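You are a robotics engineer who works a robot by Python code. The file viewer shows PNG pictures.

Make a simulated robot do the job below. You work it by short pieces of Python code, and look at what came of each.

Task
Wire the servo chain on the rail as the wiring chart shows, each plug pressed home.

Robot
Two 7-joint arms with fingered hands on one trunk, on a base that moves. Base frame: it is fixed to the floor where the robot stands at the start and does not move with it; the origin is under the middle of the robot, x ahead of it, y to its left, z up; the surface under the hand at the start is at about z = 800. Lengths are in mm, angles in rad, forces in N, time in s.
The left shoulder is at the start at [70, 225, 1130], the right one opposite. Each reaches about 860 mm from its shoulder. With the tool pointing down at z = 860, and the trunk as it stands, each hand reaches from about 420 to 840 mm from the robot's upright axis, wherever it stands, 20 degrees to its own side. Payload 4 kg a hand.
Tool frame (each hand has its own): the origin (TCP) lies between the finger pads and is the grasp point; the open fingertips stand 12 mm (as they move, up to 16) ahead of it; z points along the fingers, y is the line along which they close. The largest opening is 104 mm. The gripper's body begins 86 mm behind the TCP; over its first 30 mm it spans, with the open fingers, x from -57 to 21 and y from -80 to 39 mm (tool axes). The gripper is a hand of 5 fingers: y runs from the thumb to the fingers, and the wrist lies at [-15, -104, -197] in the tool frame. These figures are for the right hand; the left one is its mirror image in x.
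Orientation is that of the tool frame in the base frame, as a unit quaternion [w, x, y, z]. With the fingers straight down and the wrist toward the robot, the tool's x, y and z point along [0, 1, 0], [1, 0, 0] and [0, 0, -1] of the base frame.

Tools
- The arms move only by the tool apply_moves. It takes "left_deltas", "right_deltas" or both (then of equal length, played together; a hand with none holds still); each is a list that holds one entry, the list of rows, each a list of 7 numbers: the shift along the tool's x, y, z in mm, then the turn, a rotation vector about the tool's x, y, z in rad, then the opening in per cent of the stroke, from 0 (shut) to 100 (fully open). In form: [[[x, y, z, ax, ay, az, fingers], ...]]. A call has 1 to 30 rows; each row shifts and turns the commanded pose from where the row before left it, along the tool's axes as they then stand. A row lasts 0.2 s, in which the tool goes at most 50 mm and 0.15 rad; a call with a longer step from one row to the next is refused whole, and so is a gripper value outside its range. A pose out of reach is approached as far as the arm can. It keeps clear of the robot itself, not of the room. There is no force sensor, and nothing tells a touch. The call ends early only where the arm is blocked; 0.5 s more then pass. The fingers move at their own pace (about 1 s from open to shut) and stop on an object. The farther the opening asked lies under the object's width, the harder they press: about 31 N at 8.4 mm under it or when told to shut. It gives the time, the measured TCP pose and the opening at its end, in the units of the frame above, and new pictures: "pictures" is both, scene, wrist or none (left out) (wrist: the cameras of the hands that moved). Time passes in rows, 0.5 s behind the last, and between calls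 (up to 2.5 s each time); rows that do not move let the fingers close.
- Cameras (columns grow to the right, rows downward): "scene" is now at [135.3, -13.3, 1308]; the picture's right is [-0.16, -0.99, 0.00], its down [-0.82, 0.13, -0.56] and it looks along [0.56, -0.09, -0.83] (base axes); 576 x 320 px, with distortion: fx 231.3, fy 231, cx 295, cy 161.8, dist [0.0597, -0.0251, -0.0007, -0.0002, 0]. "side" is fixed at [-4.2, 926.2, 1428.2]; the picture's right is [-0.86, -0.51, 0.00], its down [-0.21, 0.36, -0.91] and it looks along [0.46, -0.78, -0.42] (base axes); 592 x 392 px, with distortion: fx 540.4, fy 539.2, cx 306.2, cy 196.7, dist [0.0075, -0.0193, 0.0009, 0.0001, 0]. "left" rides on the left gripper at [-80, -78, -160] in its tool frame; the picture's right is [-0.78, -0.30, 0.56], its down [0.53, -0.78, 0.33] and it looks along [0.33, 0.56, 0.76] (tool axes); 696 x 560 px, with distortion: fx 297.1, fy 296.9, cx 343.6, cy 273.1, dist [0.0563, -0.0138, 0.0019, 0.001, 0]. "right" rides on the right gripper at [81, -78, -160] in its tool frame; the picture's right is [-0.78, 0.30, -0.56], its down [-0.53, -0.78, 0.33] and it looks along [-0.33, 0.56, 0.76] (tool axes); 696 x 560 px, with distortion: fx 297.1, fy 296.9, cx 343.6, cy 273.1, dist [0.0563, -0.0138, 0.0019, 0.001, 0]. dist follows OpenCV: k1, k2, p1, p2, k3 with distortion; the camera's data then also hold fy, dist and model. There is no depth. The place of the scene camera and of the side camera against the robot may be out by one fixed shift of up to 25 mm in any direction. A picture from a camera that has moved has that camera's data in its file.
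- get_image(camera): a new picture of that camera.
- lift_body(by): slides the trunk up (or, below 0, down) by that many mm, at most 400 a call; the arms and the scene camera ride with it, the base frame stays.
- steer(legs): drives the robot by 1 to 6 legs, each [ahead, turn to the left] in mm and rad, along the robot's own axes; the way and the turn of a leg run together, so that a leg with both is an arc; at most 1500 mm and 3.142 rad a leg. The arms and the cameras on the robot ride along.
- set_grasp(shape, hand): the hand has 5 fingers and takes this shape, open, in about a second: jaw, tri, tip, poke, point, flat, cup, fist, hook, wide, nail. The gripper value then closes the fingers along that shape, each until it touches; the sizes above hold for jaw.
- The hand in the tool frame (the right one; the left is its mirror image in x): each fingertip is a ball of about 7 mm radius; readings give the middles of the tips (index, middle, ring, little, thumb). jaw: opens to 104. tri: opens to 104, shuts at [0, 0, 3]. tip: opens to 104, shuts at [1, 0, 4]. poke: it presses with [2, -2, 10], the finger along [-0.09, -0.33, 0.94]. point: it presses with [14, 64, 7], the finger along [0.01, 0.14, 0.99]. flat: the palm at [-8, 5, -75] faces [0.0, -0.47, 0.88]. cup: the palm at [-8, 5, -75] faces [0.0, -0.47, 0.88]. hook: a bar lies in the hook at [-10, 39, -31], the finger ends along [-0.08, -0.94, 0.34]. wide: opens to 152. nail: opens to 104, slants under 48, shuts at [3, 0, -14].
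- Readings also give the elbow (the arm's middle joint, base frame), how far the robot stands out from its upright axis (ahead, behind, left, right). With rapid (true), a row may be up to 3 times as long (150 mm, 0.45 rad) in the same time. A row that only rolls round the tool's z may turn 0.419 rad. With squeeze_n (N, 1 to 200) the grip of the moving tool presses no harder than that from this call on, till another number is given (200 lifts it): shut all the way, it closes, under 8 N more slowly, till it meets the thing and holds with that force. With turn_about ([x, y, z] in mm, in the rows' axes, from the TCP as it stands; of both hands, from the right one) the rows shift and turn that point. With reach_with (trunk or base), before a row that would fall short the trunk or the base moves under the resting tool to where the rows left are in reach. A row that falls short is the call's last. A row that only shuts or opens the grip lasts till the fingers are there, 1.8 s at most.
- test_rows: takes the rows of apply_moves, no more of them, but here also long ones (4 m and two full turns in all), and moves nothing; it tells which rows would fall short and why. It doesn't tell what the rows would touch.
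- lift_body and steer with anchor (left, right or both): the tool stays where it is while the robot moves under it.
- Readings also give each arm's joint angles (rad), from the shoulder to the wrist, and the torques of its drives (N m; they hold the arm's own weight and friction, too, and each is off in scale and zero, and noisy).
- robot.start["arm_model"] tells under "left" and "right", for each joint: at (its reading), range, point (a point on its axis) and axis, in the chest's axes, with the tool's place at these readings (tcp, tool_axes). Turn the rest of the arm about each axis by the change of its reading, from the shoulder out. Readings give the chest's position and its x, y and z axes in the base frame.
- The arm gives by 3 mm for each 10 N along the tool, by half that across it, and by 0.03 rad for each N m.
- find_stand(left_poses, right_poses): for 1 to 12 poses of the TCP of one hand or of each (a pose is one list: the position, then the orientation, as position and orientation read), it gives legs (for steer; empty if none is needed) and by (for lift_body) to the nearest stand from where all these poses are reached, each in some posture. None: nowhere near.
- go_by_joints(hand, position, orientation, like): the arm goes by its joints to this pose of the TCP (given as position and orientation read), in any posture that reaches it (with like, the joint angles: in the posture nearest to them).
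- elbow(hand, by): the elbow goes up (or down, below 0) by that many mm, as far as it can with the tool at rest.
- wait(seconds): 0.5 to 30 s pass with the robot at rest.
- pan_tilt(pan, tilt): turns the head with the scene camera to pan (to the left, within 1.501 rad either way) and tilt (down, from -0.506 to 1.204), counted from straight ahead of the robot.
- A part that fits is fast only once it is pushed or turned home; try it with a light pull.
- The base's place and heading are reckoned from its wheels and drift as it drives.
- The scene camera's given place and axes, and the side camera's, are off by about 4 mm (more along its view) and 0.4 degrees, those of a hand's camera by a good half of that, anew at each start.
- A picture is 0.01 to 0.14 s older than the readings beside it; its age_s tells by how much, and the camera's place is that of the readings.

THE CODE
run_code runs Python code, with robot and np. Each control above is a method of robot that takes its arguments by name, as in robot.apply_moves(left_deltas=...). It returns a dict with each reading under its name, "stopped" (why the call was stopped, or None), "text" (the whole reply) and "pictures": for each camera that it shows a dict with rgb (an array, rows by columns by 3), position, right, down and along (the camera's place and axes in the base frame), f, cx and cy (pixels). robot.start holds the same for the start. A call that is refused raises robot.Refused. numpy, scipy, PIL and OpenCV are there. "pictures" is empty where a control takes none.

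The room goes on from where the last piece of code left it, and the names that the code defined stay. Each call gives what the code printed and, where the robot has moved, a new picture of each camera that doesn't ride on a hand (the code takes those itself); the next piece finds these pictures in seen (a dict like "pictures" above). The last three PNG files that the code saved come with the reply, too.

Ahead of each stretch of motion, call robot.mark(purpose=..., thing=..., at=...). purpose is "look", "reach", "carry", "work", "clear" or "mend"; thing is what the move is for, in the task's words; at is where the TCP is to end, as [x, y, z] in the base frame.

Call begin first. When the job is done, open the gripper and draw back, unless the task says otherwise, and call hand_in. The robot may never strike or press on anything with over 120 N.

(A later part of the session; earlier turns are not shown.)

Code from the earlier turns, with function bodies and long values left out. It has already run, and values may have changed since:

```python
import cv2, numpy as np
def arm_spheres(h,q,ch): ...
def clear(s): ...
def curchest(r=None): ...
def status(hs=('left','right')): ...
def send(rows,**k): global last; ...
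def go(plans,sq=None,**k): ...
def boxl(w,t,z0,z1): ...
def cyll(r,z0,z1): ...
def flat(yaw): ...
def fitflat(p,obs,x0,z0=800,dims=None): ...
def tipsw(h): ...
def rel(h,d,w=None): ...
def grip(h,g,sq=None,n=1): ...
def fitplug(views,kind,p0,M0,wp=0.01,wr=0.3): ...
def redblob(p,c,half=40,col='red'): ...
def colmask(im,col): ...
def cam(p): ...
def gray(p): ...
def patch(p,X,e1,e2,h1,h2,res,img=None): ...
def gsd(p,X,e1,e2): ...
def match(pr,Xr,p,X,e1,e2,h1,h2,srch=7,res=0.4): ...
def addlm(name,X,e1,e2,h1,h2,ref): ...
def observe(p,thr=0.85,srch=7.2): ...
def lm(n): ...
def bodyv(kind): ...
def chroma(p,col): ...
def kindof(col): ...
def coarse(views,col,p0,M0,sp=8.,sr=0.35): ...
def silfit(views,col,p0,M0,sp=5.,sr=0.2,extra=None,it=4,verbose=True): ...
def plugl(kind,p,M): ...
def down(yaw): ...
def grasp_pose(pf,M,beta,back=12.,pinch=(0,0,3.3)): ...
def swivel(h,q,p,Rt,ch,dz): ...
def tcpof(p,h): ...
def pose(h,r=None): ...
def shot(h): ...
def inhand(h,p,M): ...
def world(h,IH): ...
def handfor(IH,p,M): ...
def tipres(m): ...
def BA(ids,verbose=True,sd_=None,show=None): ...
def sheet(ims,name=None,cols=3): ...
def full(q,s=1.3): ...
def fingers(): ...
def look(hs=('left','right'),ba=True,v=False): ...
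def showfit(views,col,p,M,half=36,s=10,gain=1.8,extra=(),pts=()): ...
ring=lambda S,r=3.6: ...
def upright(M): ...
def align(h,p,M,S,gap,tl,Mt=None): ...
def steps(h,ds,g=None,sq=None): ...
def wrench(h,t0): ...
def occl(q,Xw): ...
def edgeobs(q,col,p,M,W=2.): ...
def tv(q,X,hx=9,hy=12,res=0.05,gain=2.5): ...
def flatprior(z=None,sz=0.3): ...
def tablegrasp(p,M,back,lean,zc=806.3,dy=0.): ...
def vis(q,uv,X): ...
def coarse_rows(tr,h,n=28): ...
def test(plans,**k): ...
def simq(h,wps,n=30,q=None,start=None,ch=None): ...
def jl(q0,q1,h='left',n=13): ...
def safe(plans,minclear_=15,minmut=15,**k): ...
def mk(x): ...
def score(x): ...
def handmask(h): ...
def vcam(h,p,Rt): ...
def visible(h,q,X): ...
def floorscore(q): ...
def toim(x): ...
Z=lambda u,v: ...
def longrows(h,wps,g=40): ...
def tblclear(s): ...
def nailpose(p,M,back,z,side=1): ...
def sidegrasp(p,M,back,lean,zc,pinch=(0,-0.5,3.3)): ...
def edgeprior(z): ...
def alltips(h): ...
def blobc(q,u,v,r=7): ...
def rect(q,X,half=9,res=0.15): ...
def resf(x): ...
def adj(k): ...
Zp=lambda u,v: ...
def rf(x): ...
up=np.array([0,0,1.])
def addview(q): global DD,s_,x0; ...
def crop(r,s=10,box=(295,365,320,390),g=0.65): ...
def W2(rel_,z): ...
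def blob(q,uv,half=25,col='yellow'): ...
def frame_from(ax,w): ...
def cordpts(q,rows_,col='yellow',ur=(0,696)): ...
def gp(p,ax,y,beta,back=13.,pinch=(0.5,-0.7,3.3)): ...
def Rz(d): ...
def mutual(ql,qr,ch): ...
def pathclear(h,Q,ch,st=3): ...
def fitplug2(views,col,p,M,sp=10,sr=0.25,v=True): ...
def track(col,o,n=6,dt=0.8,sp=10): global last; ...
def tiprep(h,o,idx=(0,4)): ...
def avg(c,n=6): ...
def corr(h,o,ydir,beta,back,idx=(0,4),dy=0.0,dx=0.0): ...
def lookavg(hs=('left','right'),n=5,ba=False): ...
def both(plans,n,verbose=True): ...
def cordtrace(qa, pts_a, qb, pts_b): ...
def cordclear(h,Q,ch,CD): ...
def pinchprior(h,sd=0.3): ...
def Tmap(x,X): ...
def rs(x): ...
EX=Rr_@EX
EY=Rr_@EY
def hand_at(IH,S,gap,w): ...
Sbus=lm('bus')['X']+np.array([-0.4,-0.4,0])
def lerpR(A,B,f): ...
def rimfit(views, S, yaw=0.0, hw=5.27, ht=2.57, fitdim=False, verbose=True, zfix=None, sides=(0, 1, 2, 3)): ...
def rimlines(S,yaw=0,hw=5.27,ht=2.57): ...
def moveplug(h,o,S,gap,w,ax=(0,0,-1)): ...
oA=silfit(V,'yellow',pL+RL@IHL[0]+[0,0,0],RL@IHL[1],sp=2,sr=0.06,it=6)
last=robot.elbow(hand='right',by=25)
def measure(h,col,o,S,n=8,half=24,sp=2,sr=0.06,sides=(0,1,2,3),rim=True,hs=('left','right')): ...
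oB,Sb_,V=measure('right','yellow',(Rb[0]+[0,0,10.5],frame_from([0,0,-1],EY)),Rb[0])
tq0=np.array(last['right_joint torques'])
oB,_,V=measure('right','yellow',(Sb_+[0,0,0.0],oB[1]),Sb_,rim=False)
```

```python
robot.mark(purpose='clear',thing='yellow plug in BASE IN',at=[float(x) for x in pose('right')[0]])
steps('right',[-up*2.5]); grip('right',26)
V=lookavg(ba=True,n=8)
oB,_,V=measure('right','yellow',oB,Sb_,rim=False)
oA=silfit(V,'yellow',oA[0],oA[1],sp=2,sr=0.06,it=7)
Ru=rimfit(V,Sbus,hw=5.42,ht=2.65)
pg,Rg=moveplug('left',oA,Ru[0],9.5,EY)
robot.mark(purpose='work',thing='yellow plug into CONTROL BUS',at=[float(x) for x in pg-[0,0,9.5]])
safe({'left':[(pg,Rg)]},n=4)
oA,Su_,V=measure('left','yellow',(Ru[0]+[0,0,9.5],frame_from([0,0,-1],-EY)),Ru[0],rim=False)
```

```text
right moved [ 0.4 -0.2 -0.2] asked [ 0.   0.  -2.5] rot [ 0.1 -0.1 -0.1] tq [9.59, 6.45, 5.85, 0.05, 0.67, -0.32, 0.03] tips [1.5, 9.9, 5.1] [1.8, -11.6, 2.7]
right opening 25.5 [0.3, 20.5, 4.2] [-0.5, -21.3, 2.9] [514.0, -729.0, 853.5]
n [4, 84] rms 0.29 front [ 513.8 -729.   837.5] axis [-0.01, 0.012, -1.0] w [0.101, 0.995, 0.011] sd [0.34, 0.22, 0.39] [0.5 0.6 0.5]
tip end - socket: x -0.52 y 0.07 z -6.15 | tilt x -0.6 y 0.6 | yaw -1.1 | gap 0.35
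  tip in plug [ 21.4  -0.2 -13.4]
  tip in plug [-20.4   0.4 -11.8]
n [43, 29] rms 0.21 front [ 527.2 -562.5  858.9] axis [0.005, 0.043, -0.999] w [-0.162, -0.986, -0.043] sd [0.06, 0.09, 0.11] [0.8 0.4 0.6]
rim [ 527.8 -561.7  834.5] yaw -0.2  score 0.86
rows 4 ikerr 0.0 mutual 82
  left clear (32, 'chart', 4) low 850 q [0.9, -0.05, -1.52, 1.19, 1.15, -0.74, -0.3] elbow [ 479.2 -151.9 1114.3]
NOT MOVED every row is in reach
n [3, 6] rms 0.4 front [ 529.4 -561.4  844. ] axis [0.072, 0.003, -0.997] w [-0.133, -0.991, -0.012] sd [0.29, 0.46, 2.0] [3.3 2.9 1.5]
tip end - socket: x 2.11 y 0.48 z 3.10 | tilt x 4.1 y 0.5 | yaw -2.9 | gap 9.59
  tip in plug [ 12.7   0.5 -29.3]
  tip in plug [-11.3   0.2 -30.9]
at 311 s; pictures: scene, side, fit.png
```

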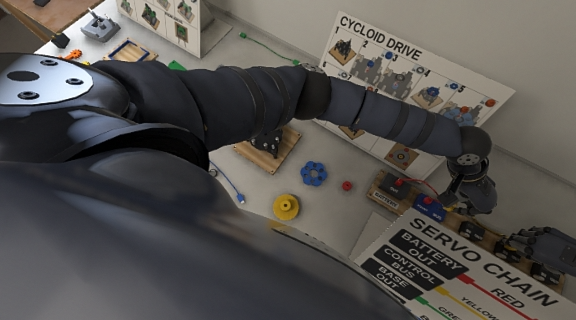

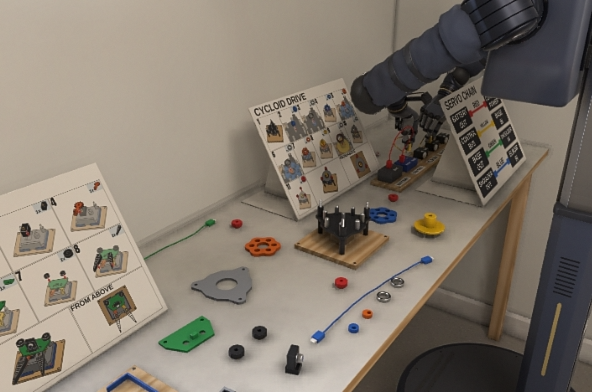

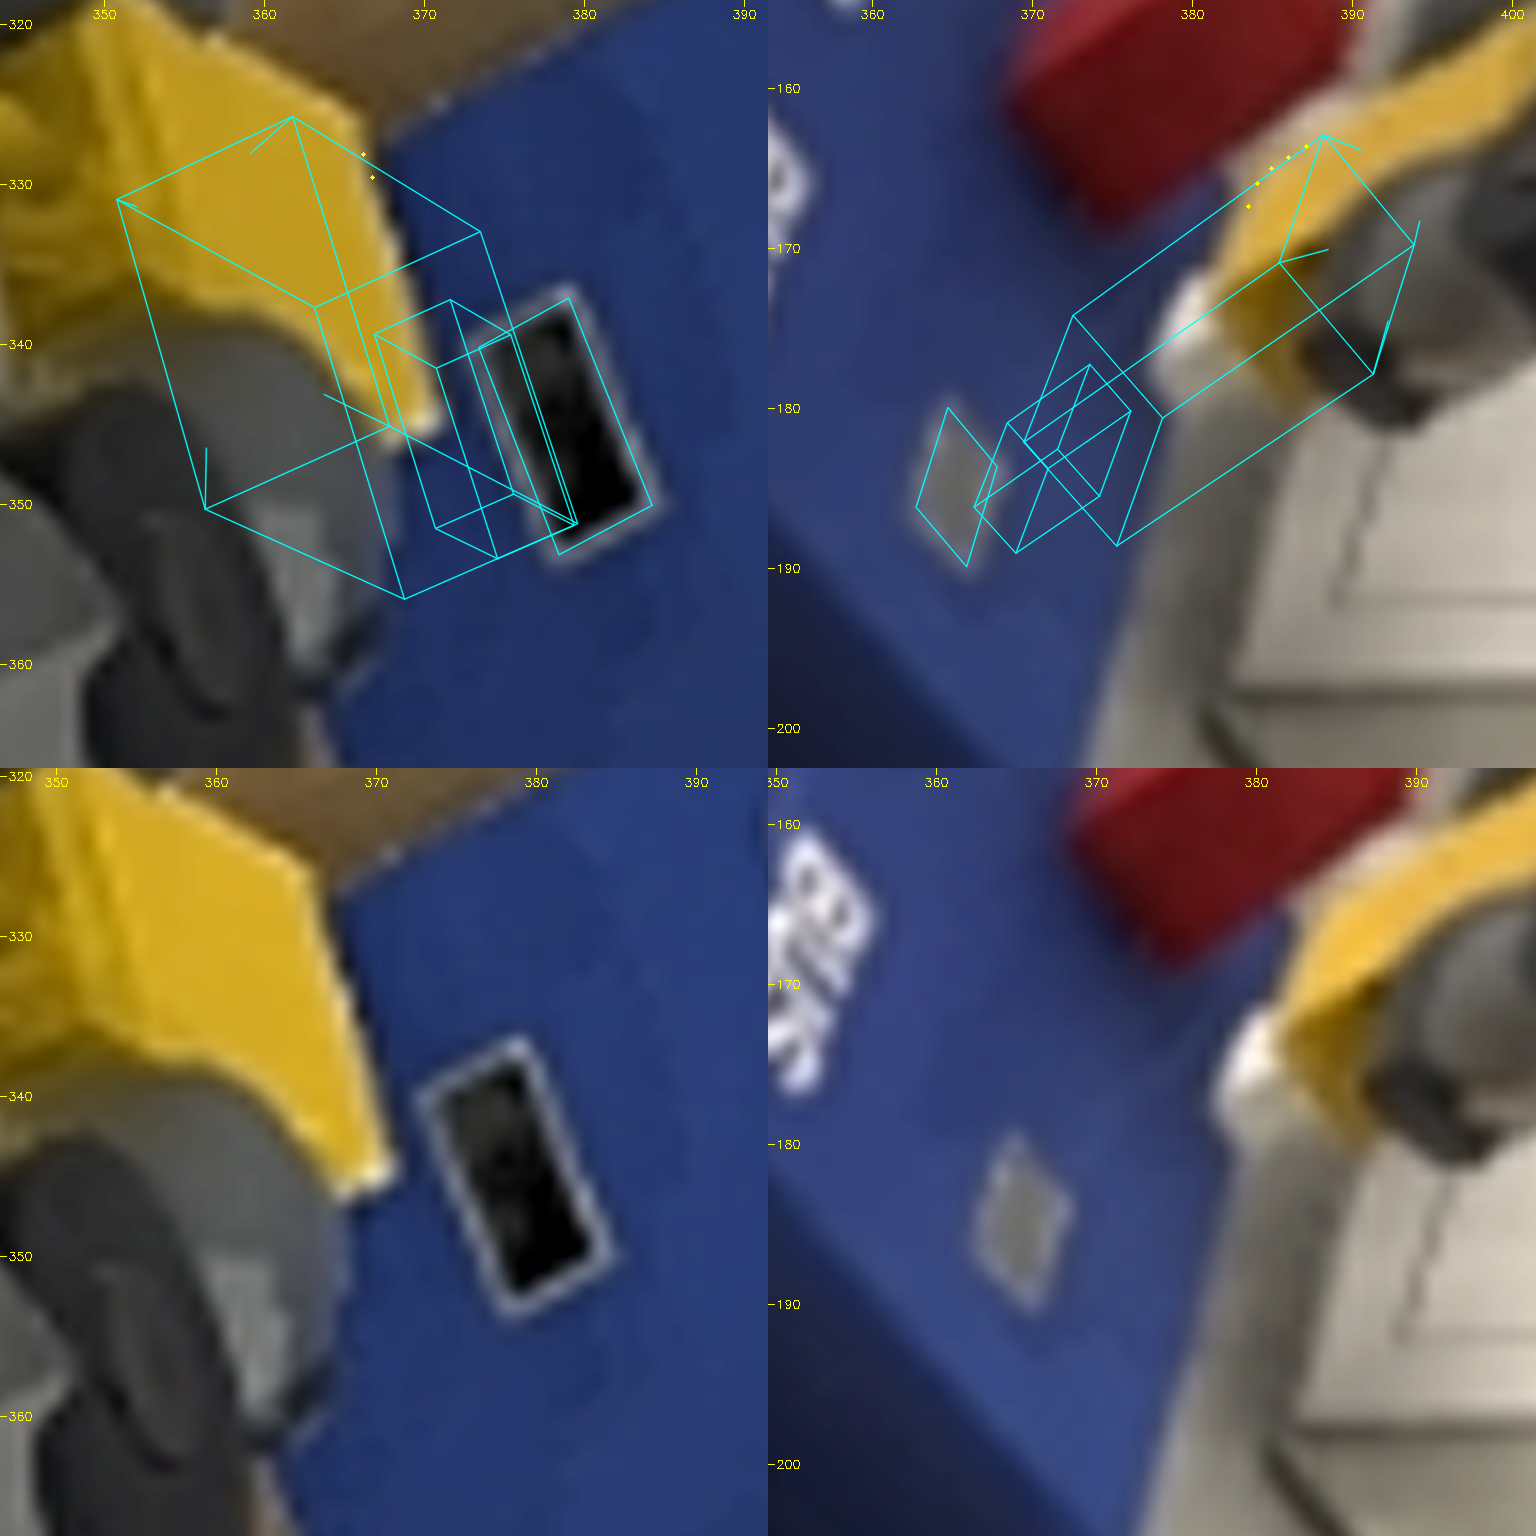

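```python
print({k:round(v) for k,v in clear(arm_spheres('right',np.array(last['right_joint angles']),curchest())).items()})
go({'left':[(pg,Rg)]},n=4)
oA,Su_,V=measure('left','yellow',(Ru[0]+[0,0,9.5],frame_from([0,0,-1],-EY)),Ru[0],rim=False)
```

```text
{'chart': 9, 'cyc': 213, 'grip': 1030, 'wallR': 87, 'wallB': 246, 'drive': 570}
left err [-1.2 -0.7  0. ] [0.08, 0.06, -0.22]
left [530.8, -562.5, 862.6] open 10.9 q [0.906, -0.056, -1.52, 1.192, 1.148, -0.74, -0.302] elb [480.6, -151.4, 1112.4]
n [44, 25] rms 0.2 front [ 527.3 -561.2  843.8] axis [-0.022, -0.0, -1.0] w [-0.046, -0.999, 0.001] sd [0.06, 0.08, 0.11] [0.7 0.4 0.6]
tip end - socket: x -0.63 y 0.43 z 2.85 | tilt x -1.3 y -0.1 | yaw 2.1 | gap 9.35
  tip in plug [ 12.3   1.7 -14.9]
  tip in plug [-11.7   1.2 -15.8]
at 313 s; pictures: scene, side, fit.png
```

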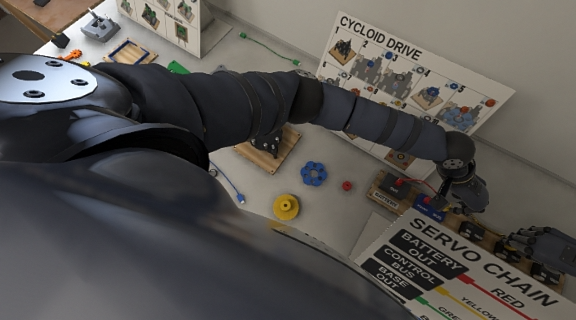

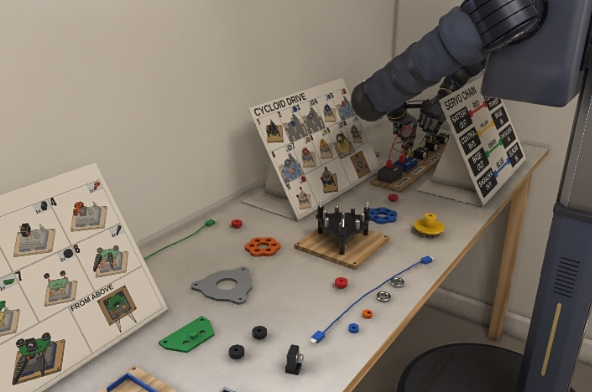

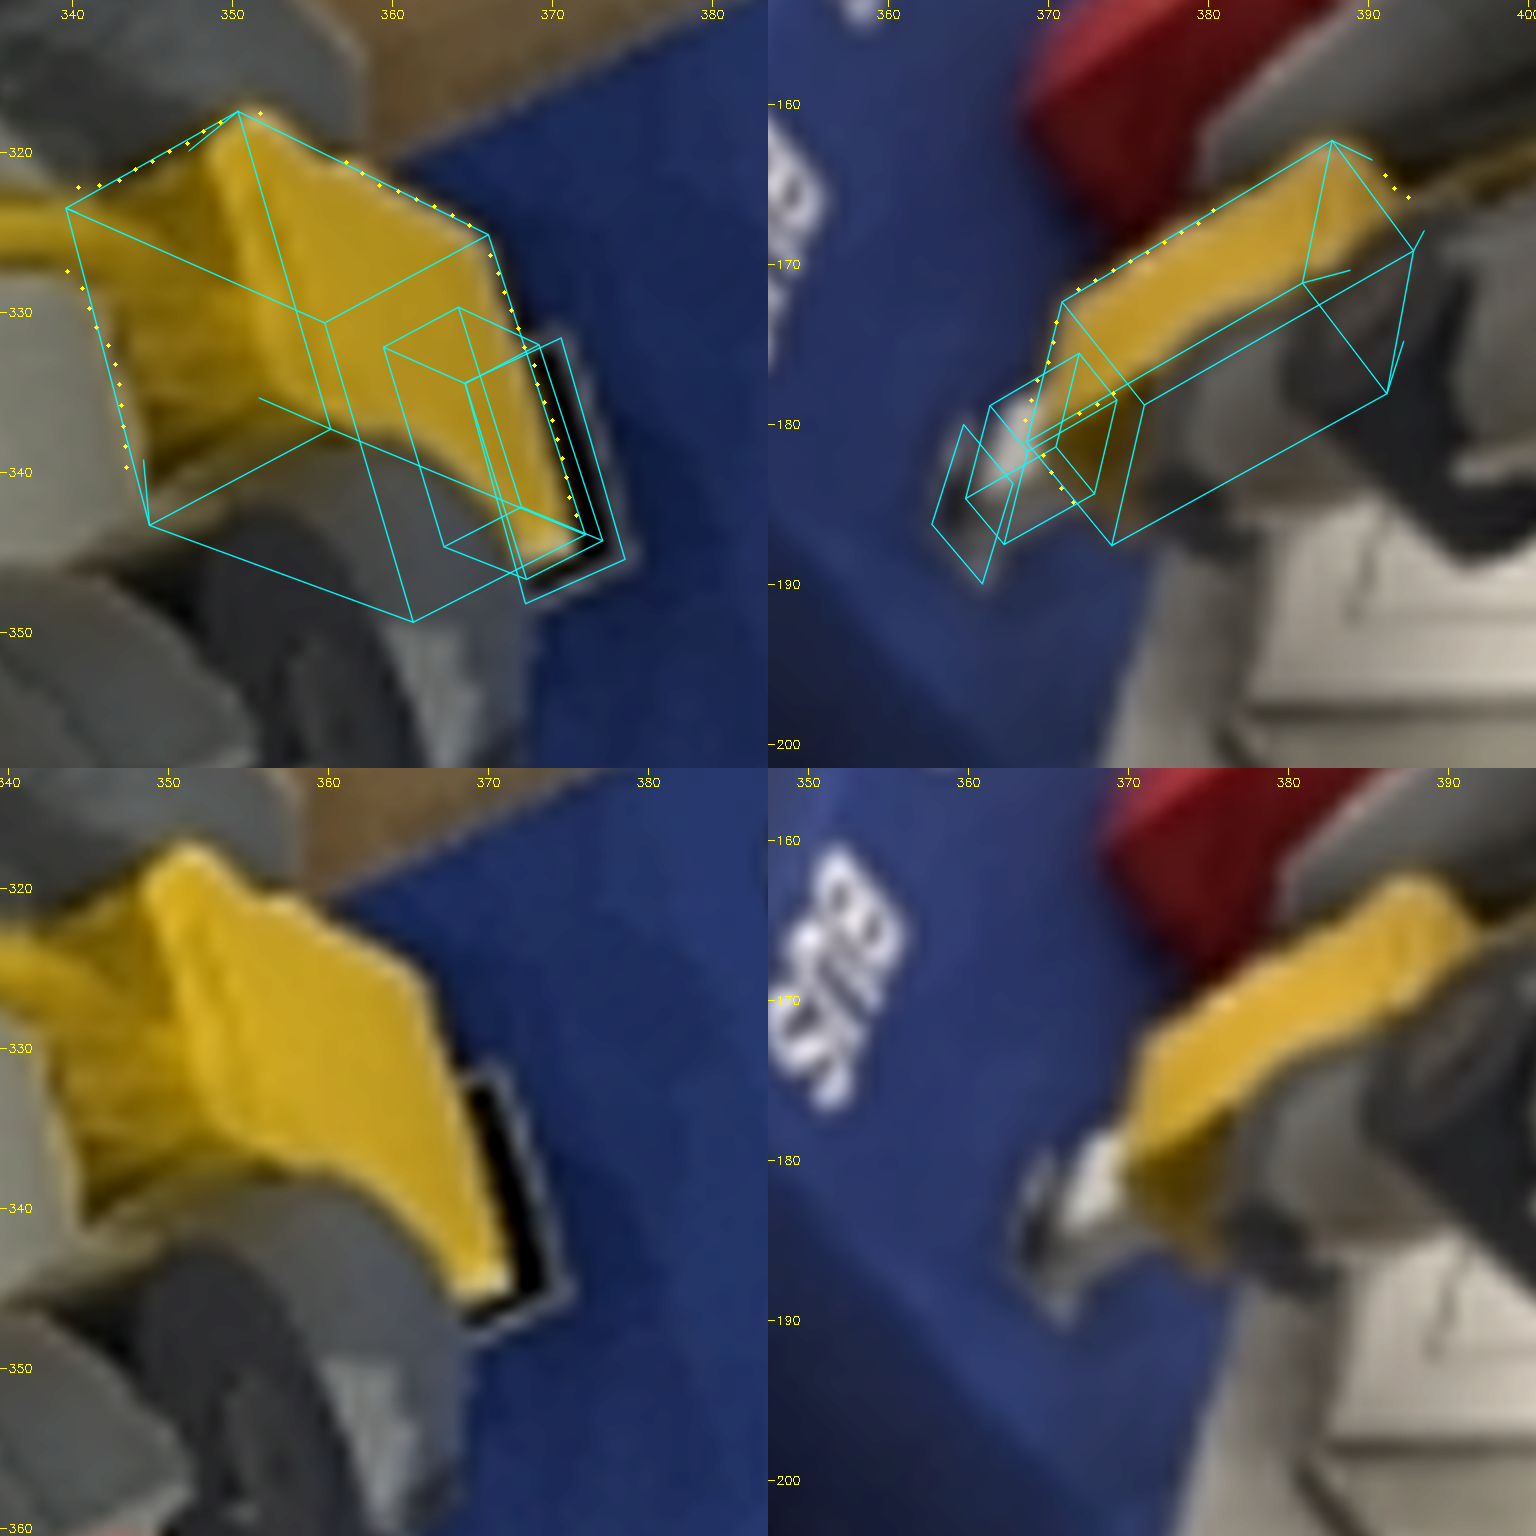

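```python
tqL=np.array(last['left_joint torques'])
pL,RL=pose('left')
Rt=Rz(-1.2)@RL
d=EX*0.3-EY*0.4
go({'left':[(pL+d-up*2.5,Rt),(pL+d-up*6.5,Rt)]},n=5)
print(wrench('left',tqL))
oA,_,V=measure('left','yellow',(Su_+[0,0,4.5],frame_from([0,0,-1],-EY)),Su_,rim=False)
```

```text
left err [1.3 0.1 2.5] [0.11, -0.12, 0.27]
left [531.2, -562.5, 858.4] open 11.0 q [0.901, -0.063, -1.52, 1.171, 1.171, -0.737, -0.344] elb [479.6, -155.3, 1114.7]
[ 1.1 -2.9  0.9]
n [49, 28] rms 0.18 front [ 527.2 -561.4  840.4] axis [-0.02, 0.012, -1.0] w [-0.065, -0.998, -0.011] sd [0.06, 0.08, 0.11] [0.7 0.4 0.6]
tip end - socket: x -0.69 y 0.29 z -0.59 | tilt x -1.2 y 0.6 | yaw 1.0 | gap 5.91
  tip in plug [ 12.2  -0.1 -14.4]
  tip in plug [-11.8  -0.5 -15.1]
at 314 s; pictures: scene, side, fit.png
```

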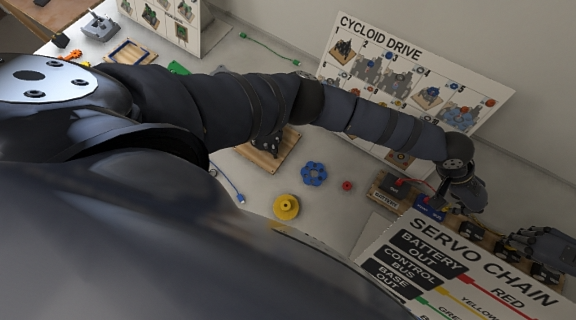

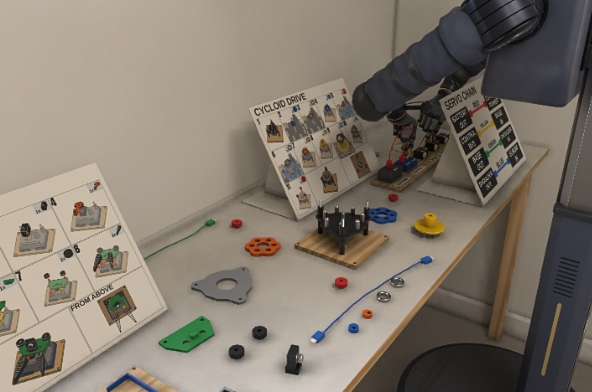

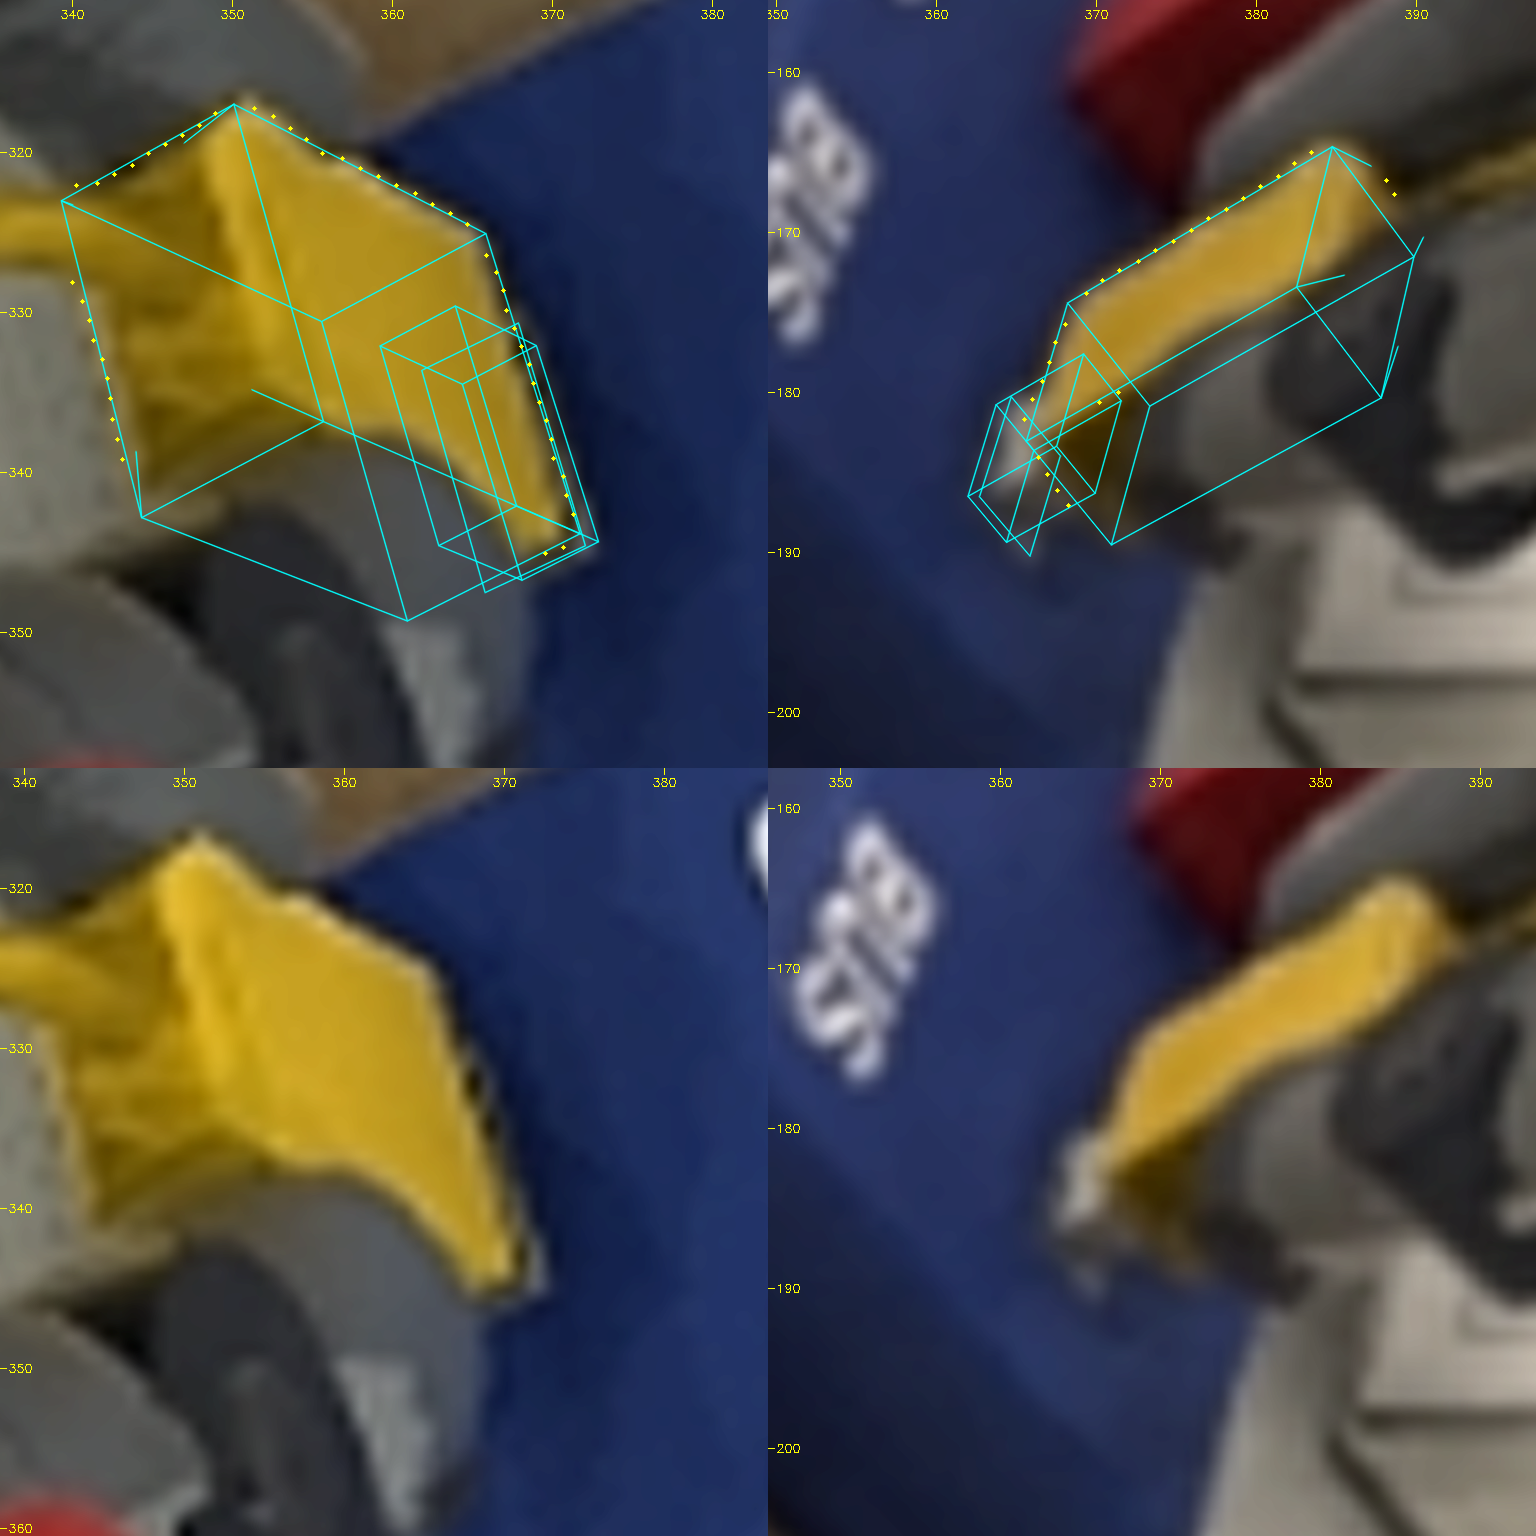

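```python
steps('left',[-up*1.5+EX*0.15,-up*1.5,-up*1.5])
print(wrench('left',tqL))
oA,_,V=measure('left','yellow',(Su_+[0,0,4.0],frame_from([0,0,-1],-EY)),Su_,rim=False)
```

```text
left moved [ 0.1 -0.3 -2.1] asked [ 0.1 -0.  -4.5] rot [-0.3 -0.  -0. ] tq [11.15, -3.12, 4.05, 2.0, -0.13, 0.16, 0.21] tips [-2.6, 10.1, 3.8] [-1.9, -12.9, 2.2]
[ 1.  -1.6  5.4]
n [49, 26] rms 0.25 front [ 527.1 -562.   838.6] axis [-0.025, 0.023, -0.999] w [-0.05, -0.999, -0.022] sd [0.06, 0.09, 0.13] [0.8 0.4 0.6]
tip end - socket: x -0.82 y -0.24 z -2.31 | tilt x -1.5 y 1.2 | yaw 1.9 | gap 4.18
  tip in plug [ 11.8  -0.1 -14.2]
  tip in plug [-11.3  -0.3 -14. ]
at 315 s; pictures: scene, side, fit.png
```

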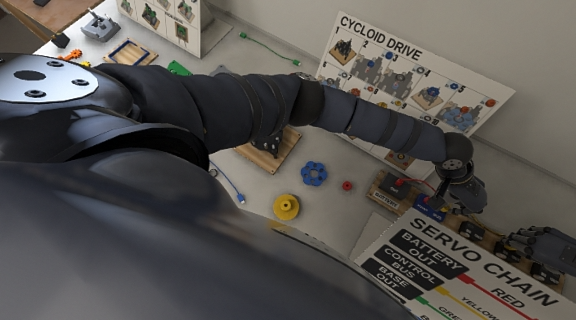

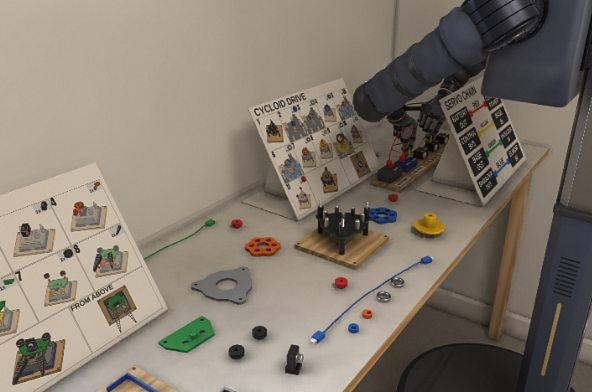

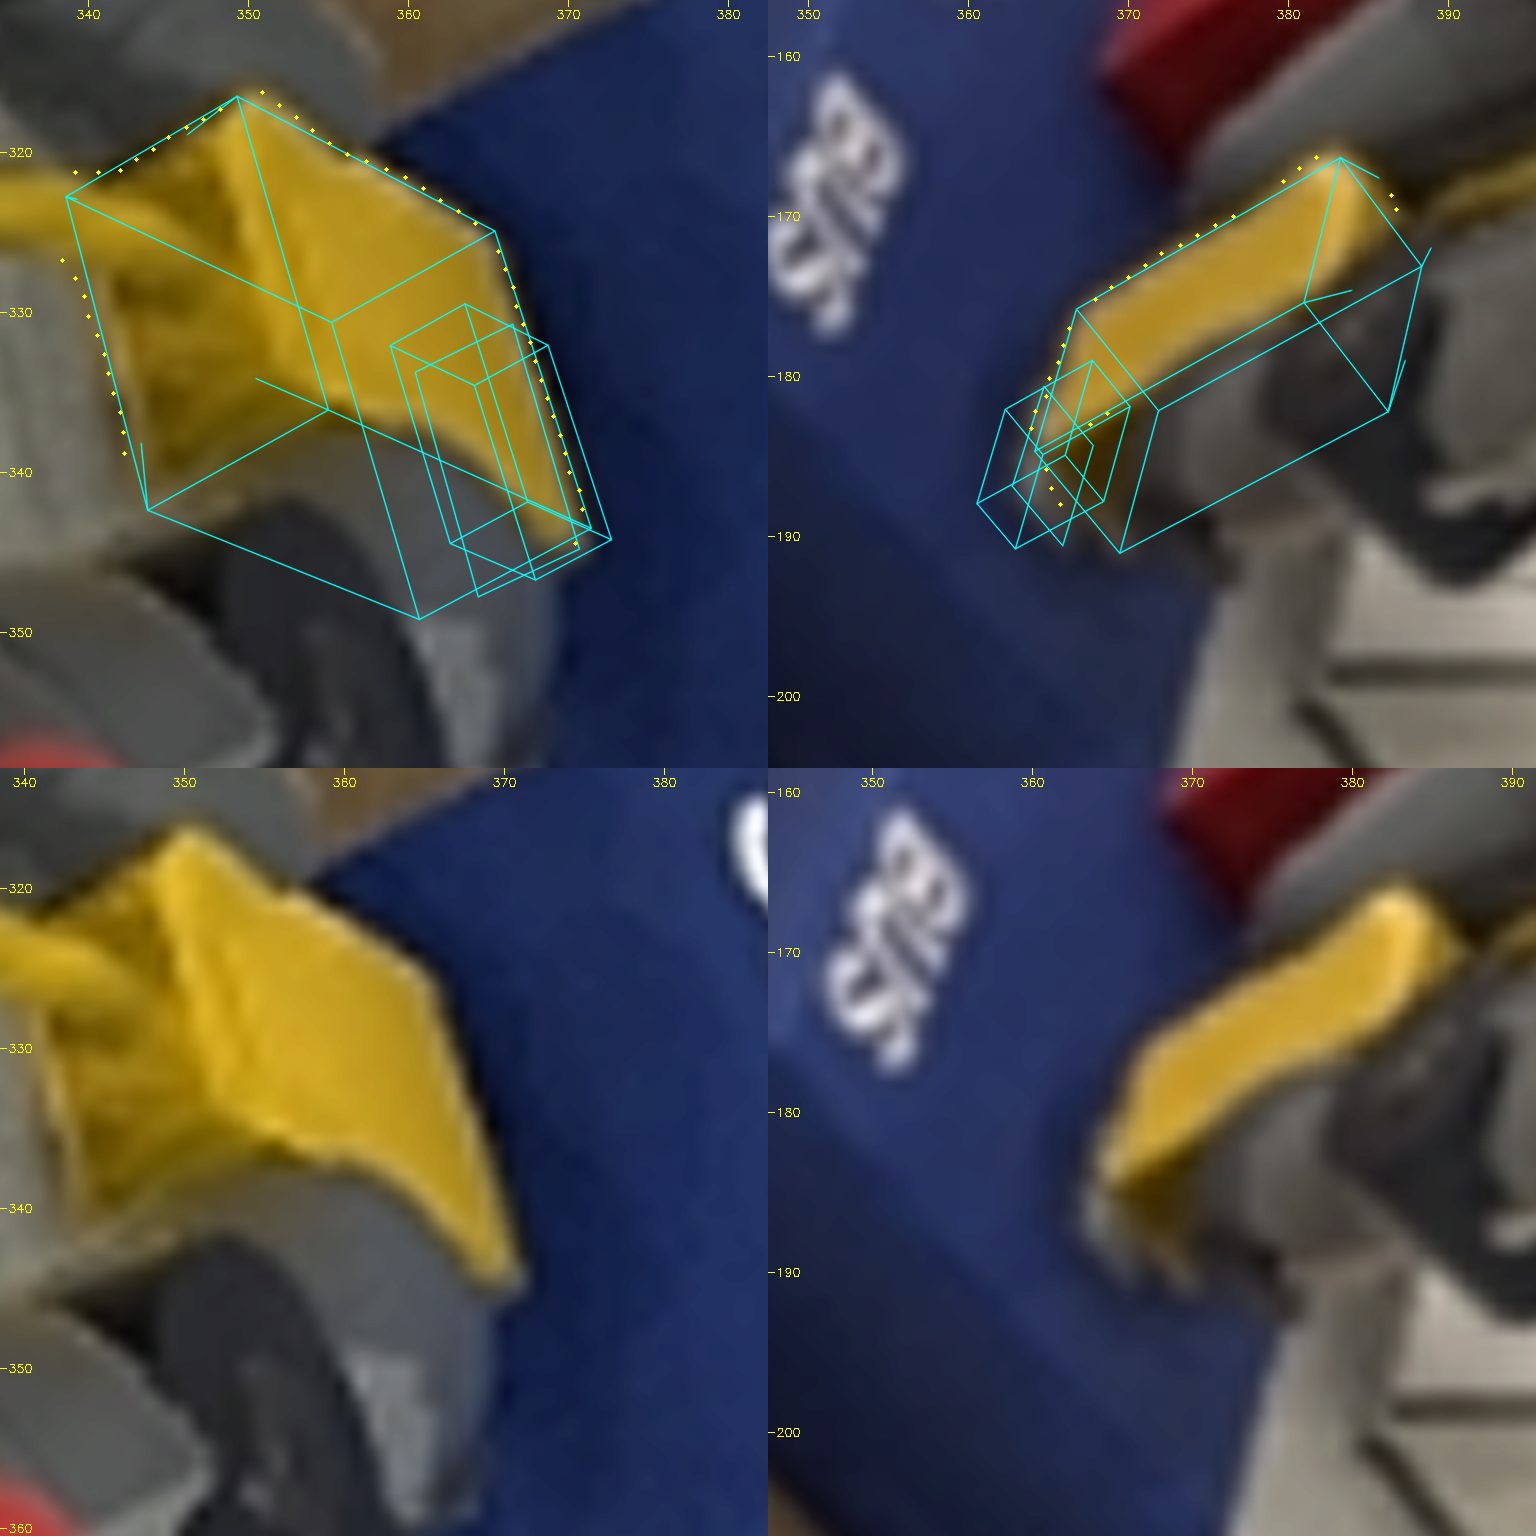

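```python
steps('left',[-up*2.0-EX*0.2]*5)
print(wrench('left',tqL))
oA,_,V=measure('left','yellow',(Su_+[0,0,0.8],frame_from([0,0,-1],-EY)),Su_,rim=False)
```

```text
left moved [ 0.7  0.6 -5.4] asked [ -1.    0.1 -10. ] rot [-0.2 -0.3  0. ] tq [7.87, -3.36, 1.69, -0.48, -0.2, -0.38, 0.04] tips [-2.2, 9.1, 3.6] [-1.6, -13.6, 1.9]
[ 0.1  5.2 17.3]
n [48, 26] rms 0.15 front [ 527.4 -562.1  834.5] axis [-0.017, -0.002, -1.0] w [-0.054, -0.999, 0.003] sd [0.06, 0.08, 0.11] [0.7 0.3 0.6]
tip end - socket: x -0.47 y -0.45 z -6.44 | tilt x -0.9 y -0.2 | yaw 1.7 | gap 0.06
  tip in plug [ 10.4  -1.1 -12.8]
  tip in plug [-12.3  -1.  -13.2]
at 316 s; pictures: scene, side, fit.png
```

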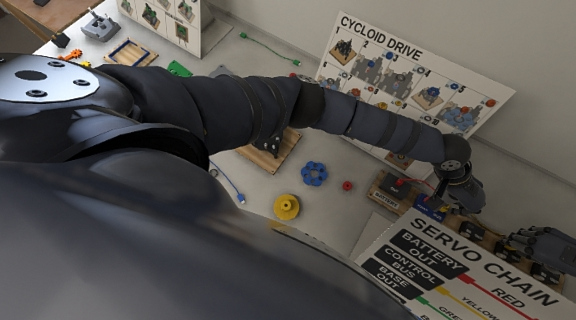

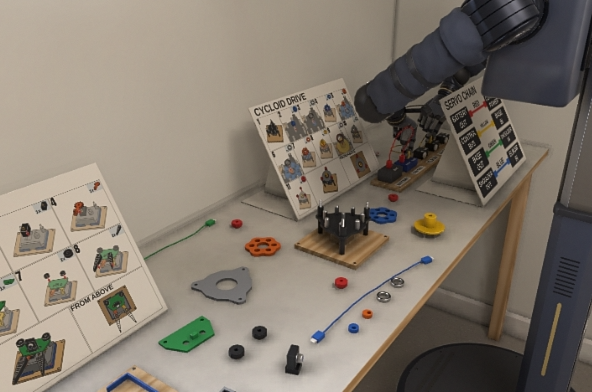

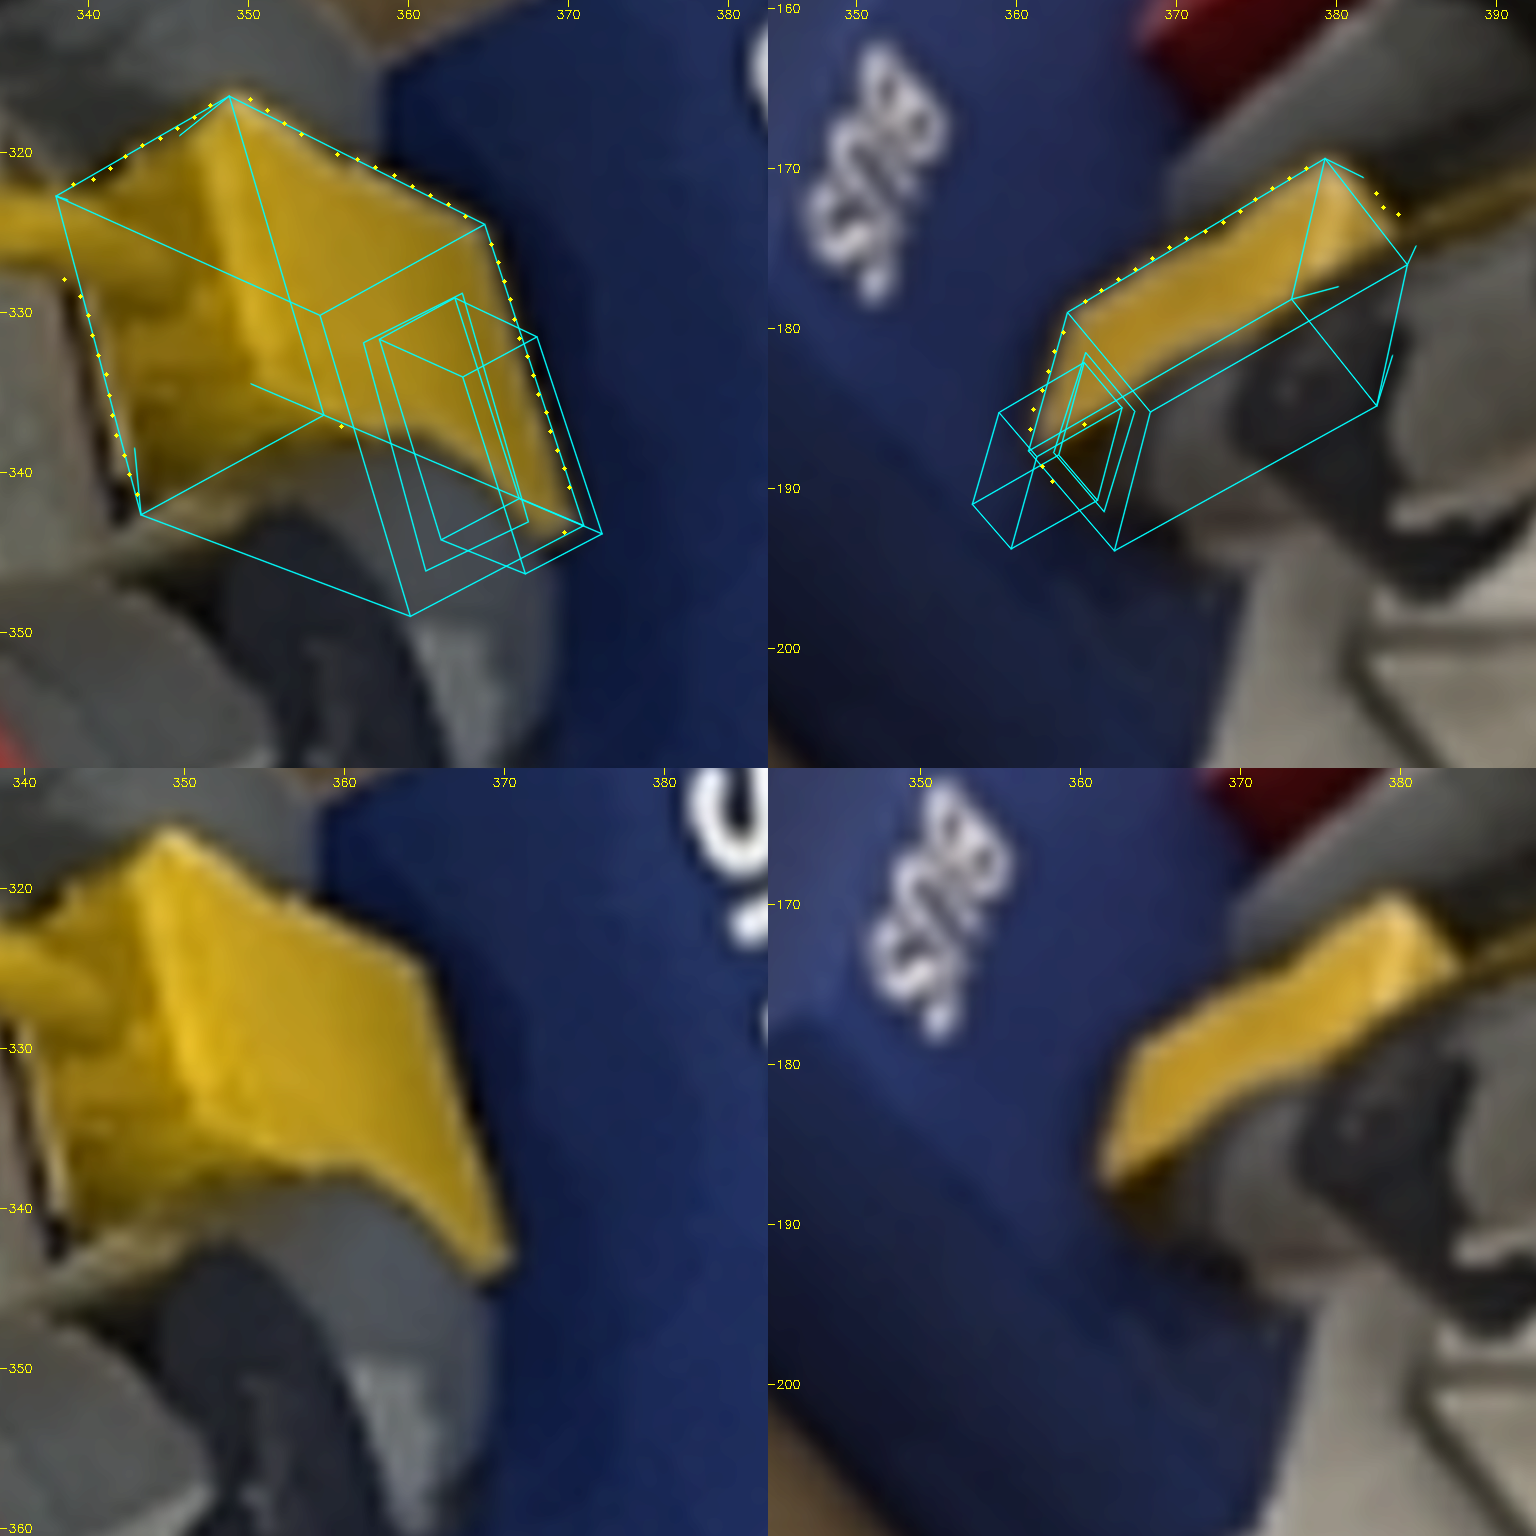

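```python
steps('left',[up*3.2+EX*0.25]*4)
print(wrench('left',tqL))
oA,_,V=measure('left','yellow',(Su_+[0,0,0.3],oA[1]),Su_,rim=False)
```

```text
left moved [0.7 0.5 1.7] asked [ 1.  -0.1 12.8] rot [ 0.4  0.2 -0.1] tq [15.44, -5.84, 7.3, 3.66, 0.17, 0.74, 0.29] tips [-3.3, 9.6, 4.0] [-1.6, -13.6, 1.9]
[-0.5 -0.8 -3.9]
n [47, 30] rms 0.16 front [ 527.5 -562.   834.4] axis [-0.009, -0.005, -1.0] w [-0.049, -0.999, 0.006] sd [0.05, 0.07, 0.1] [0.6 0.3 0.6]
tip end - socket: x -0.32 y -0.41 z -6.56 | tilt x -0.5 y -0.3 | yaw 2.0 | gap -0.07
  tip in plug [ 10.5  -0.6 -14.3]
  tip in plug [-12.8  -1.8 -15.2]
at 317 s; pictures: scene, side, fit.png
```

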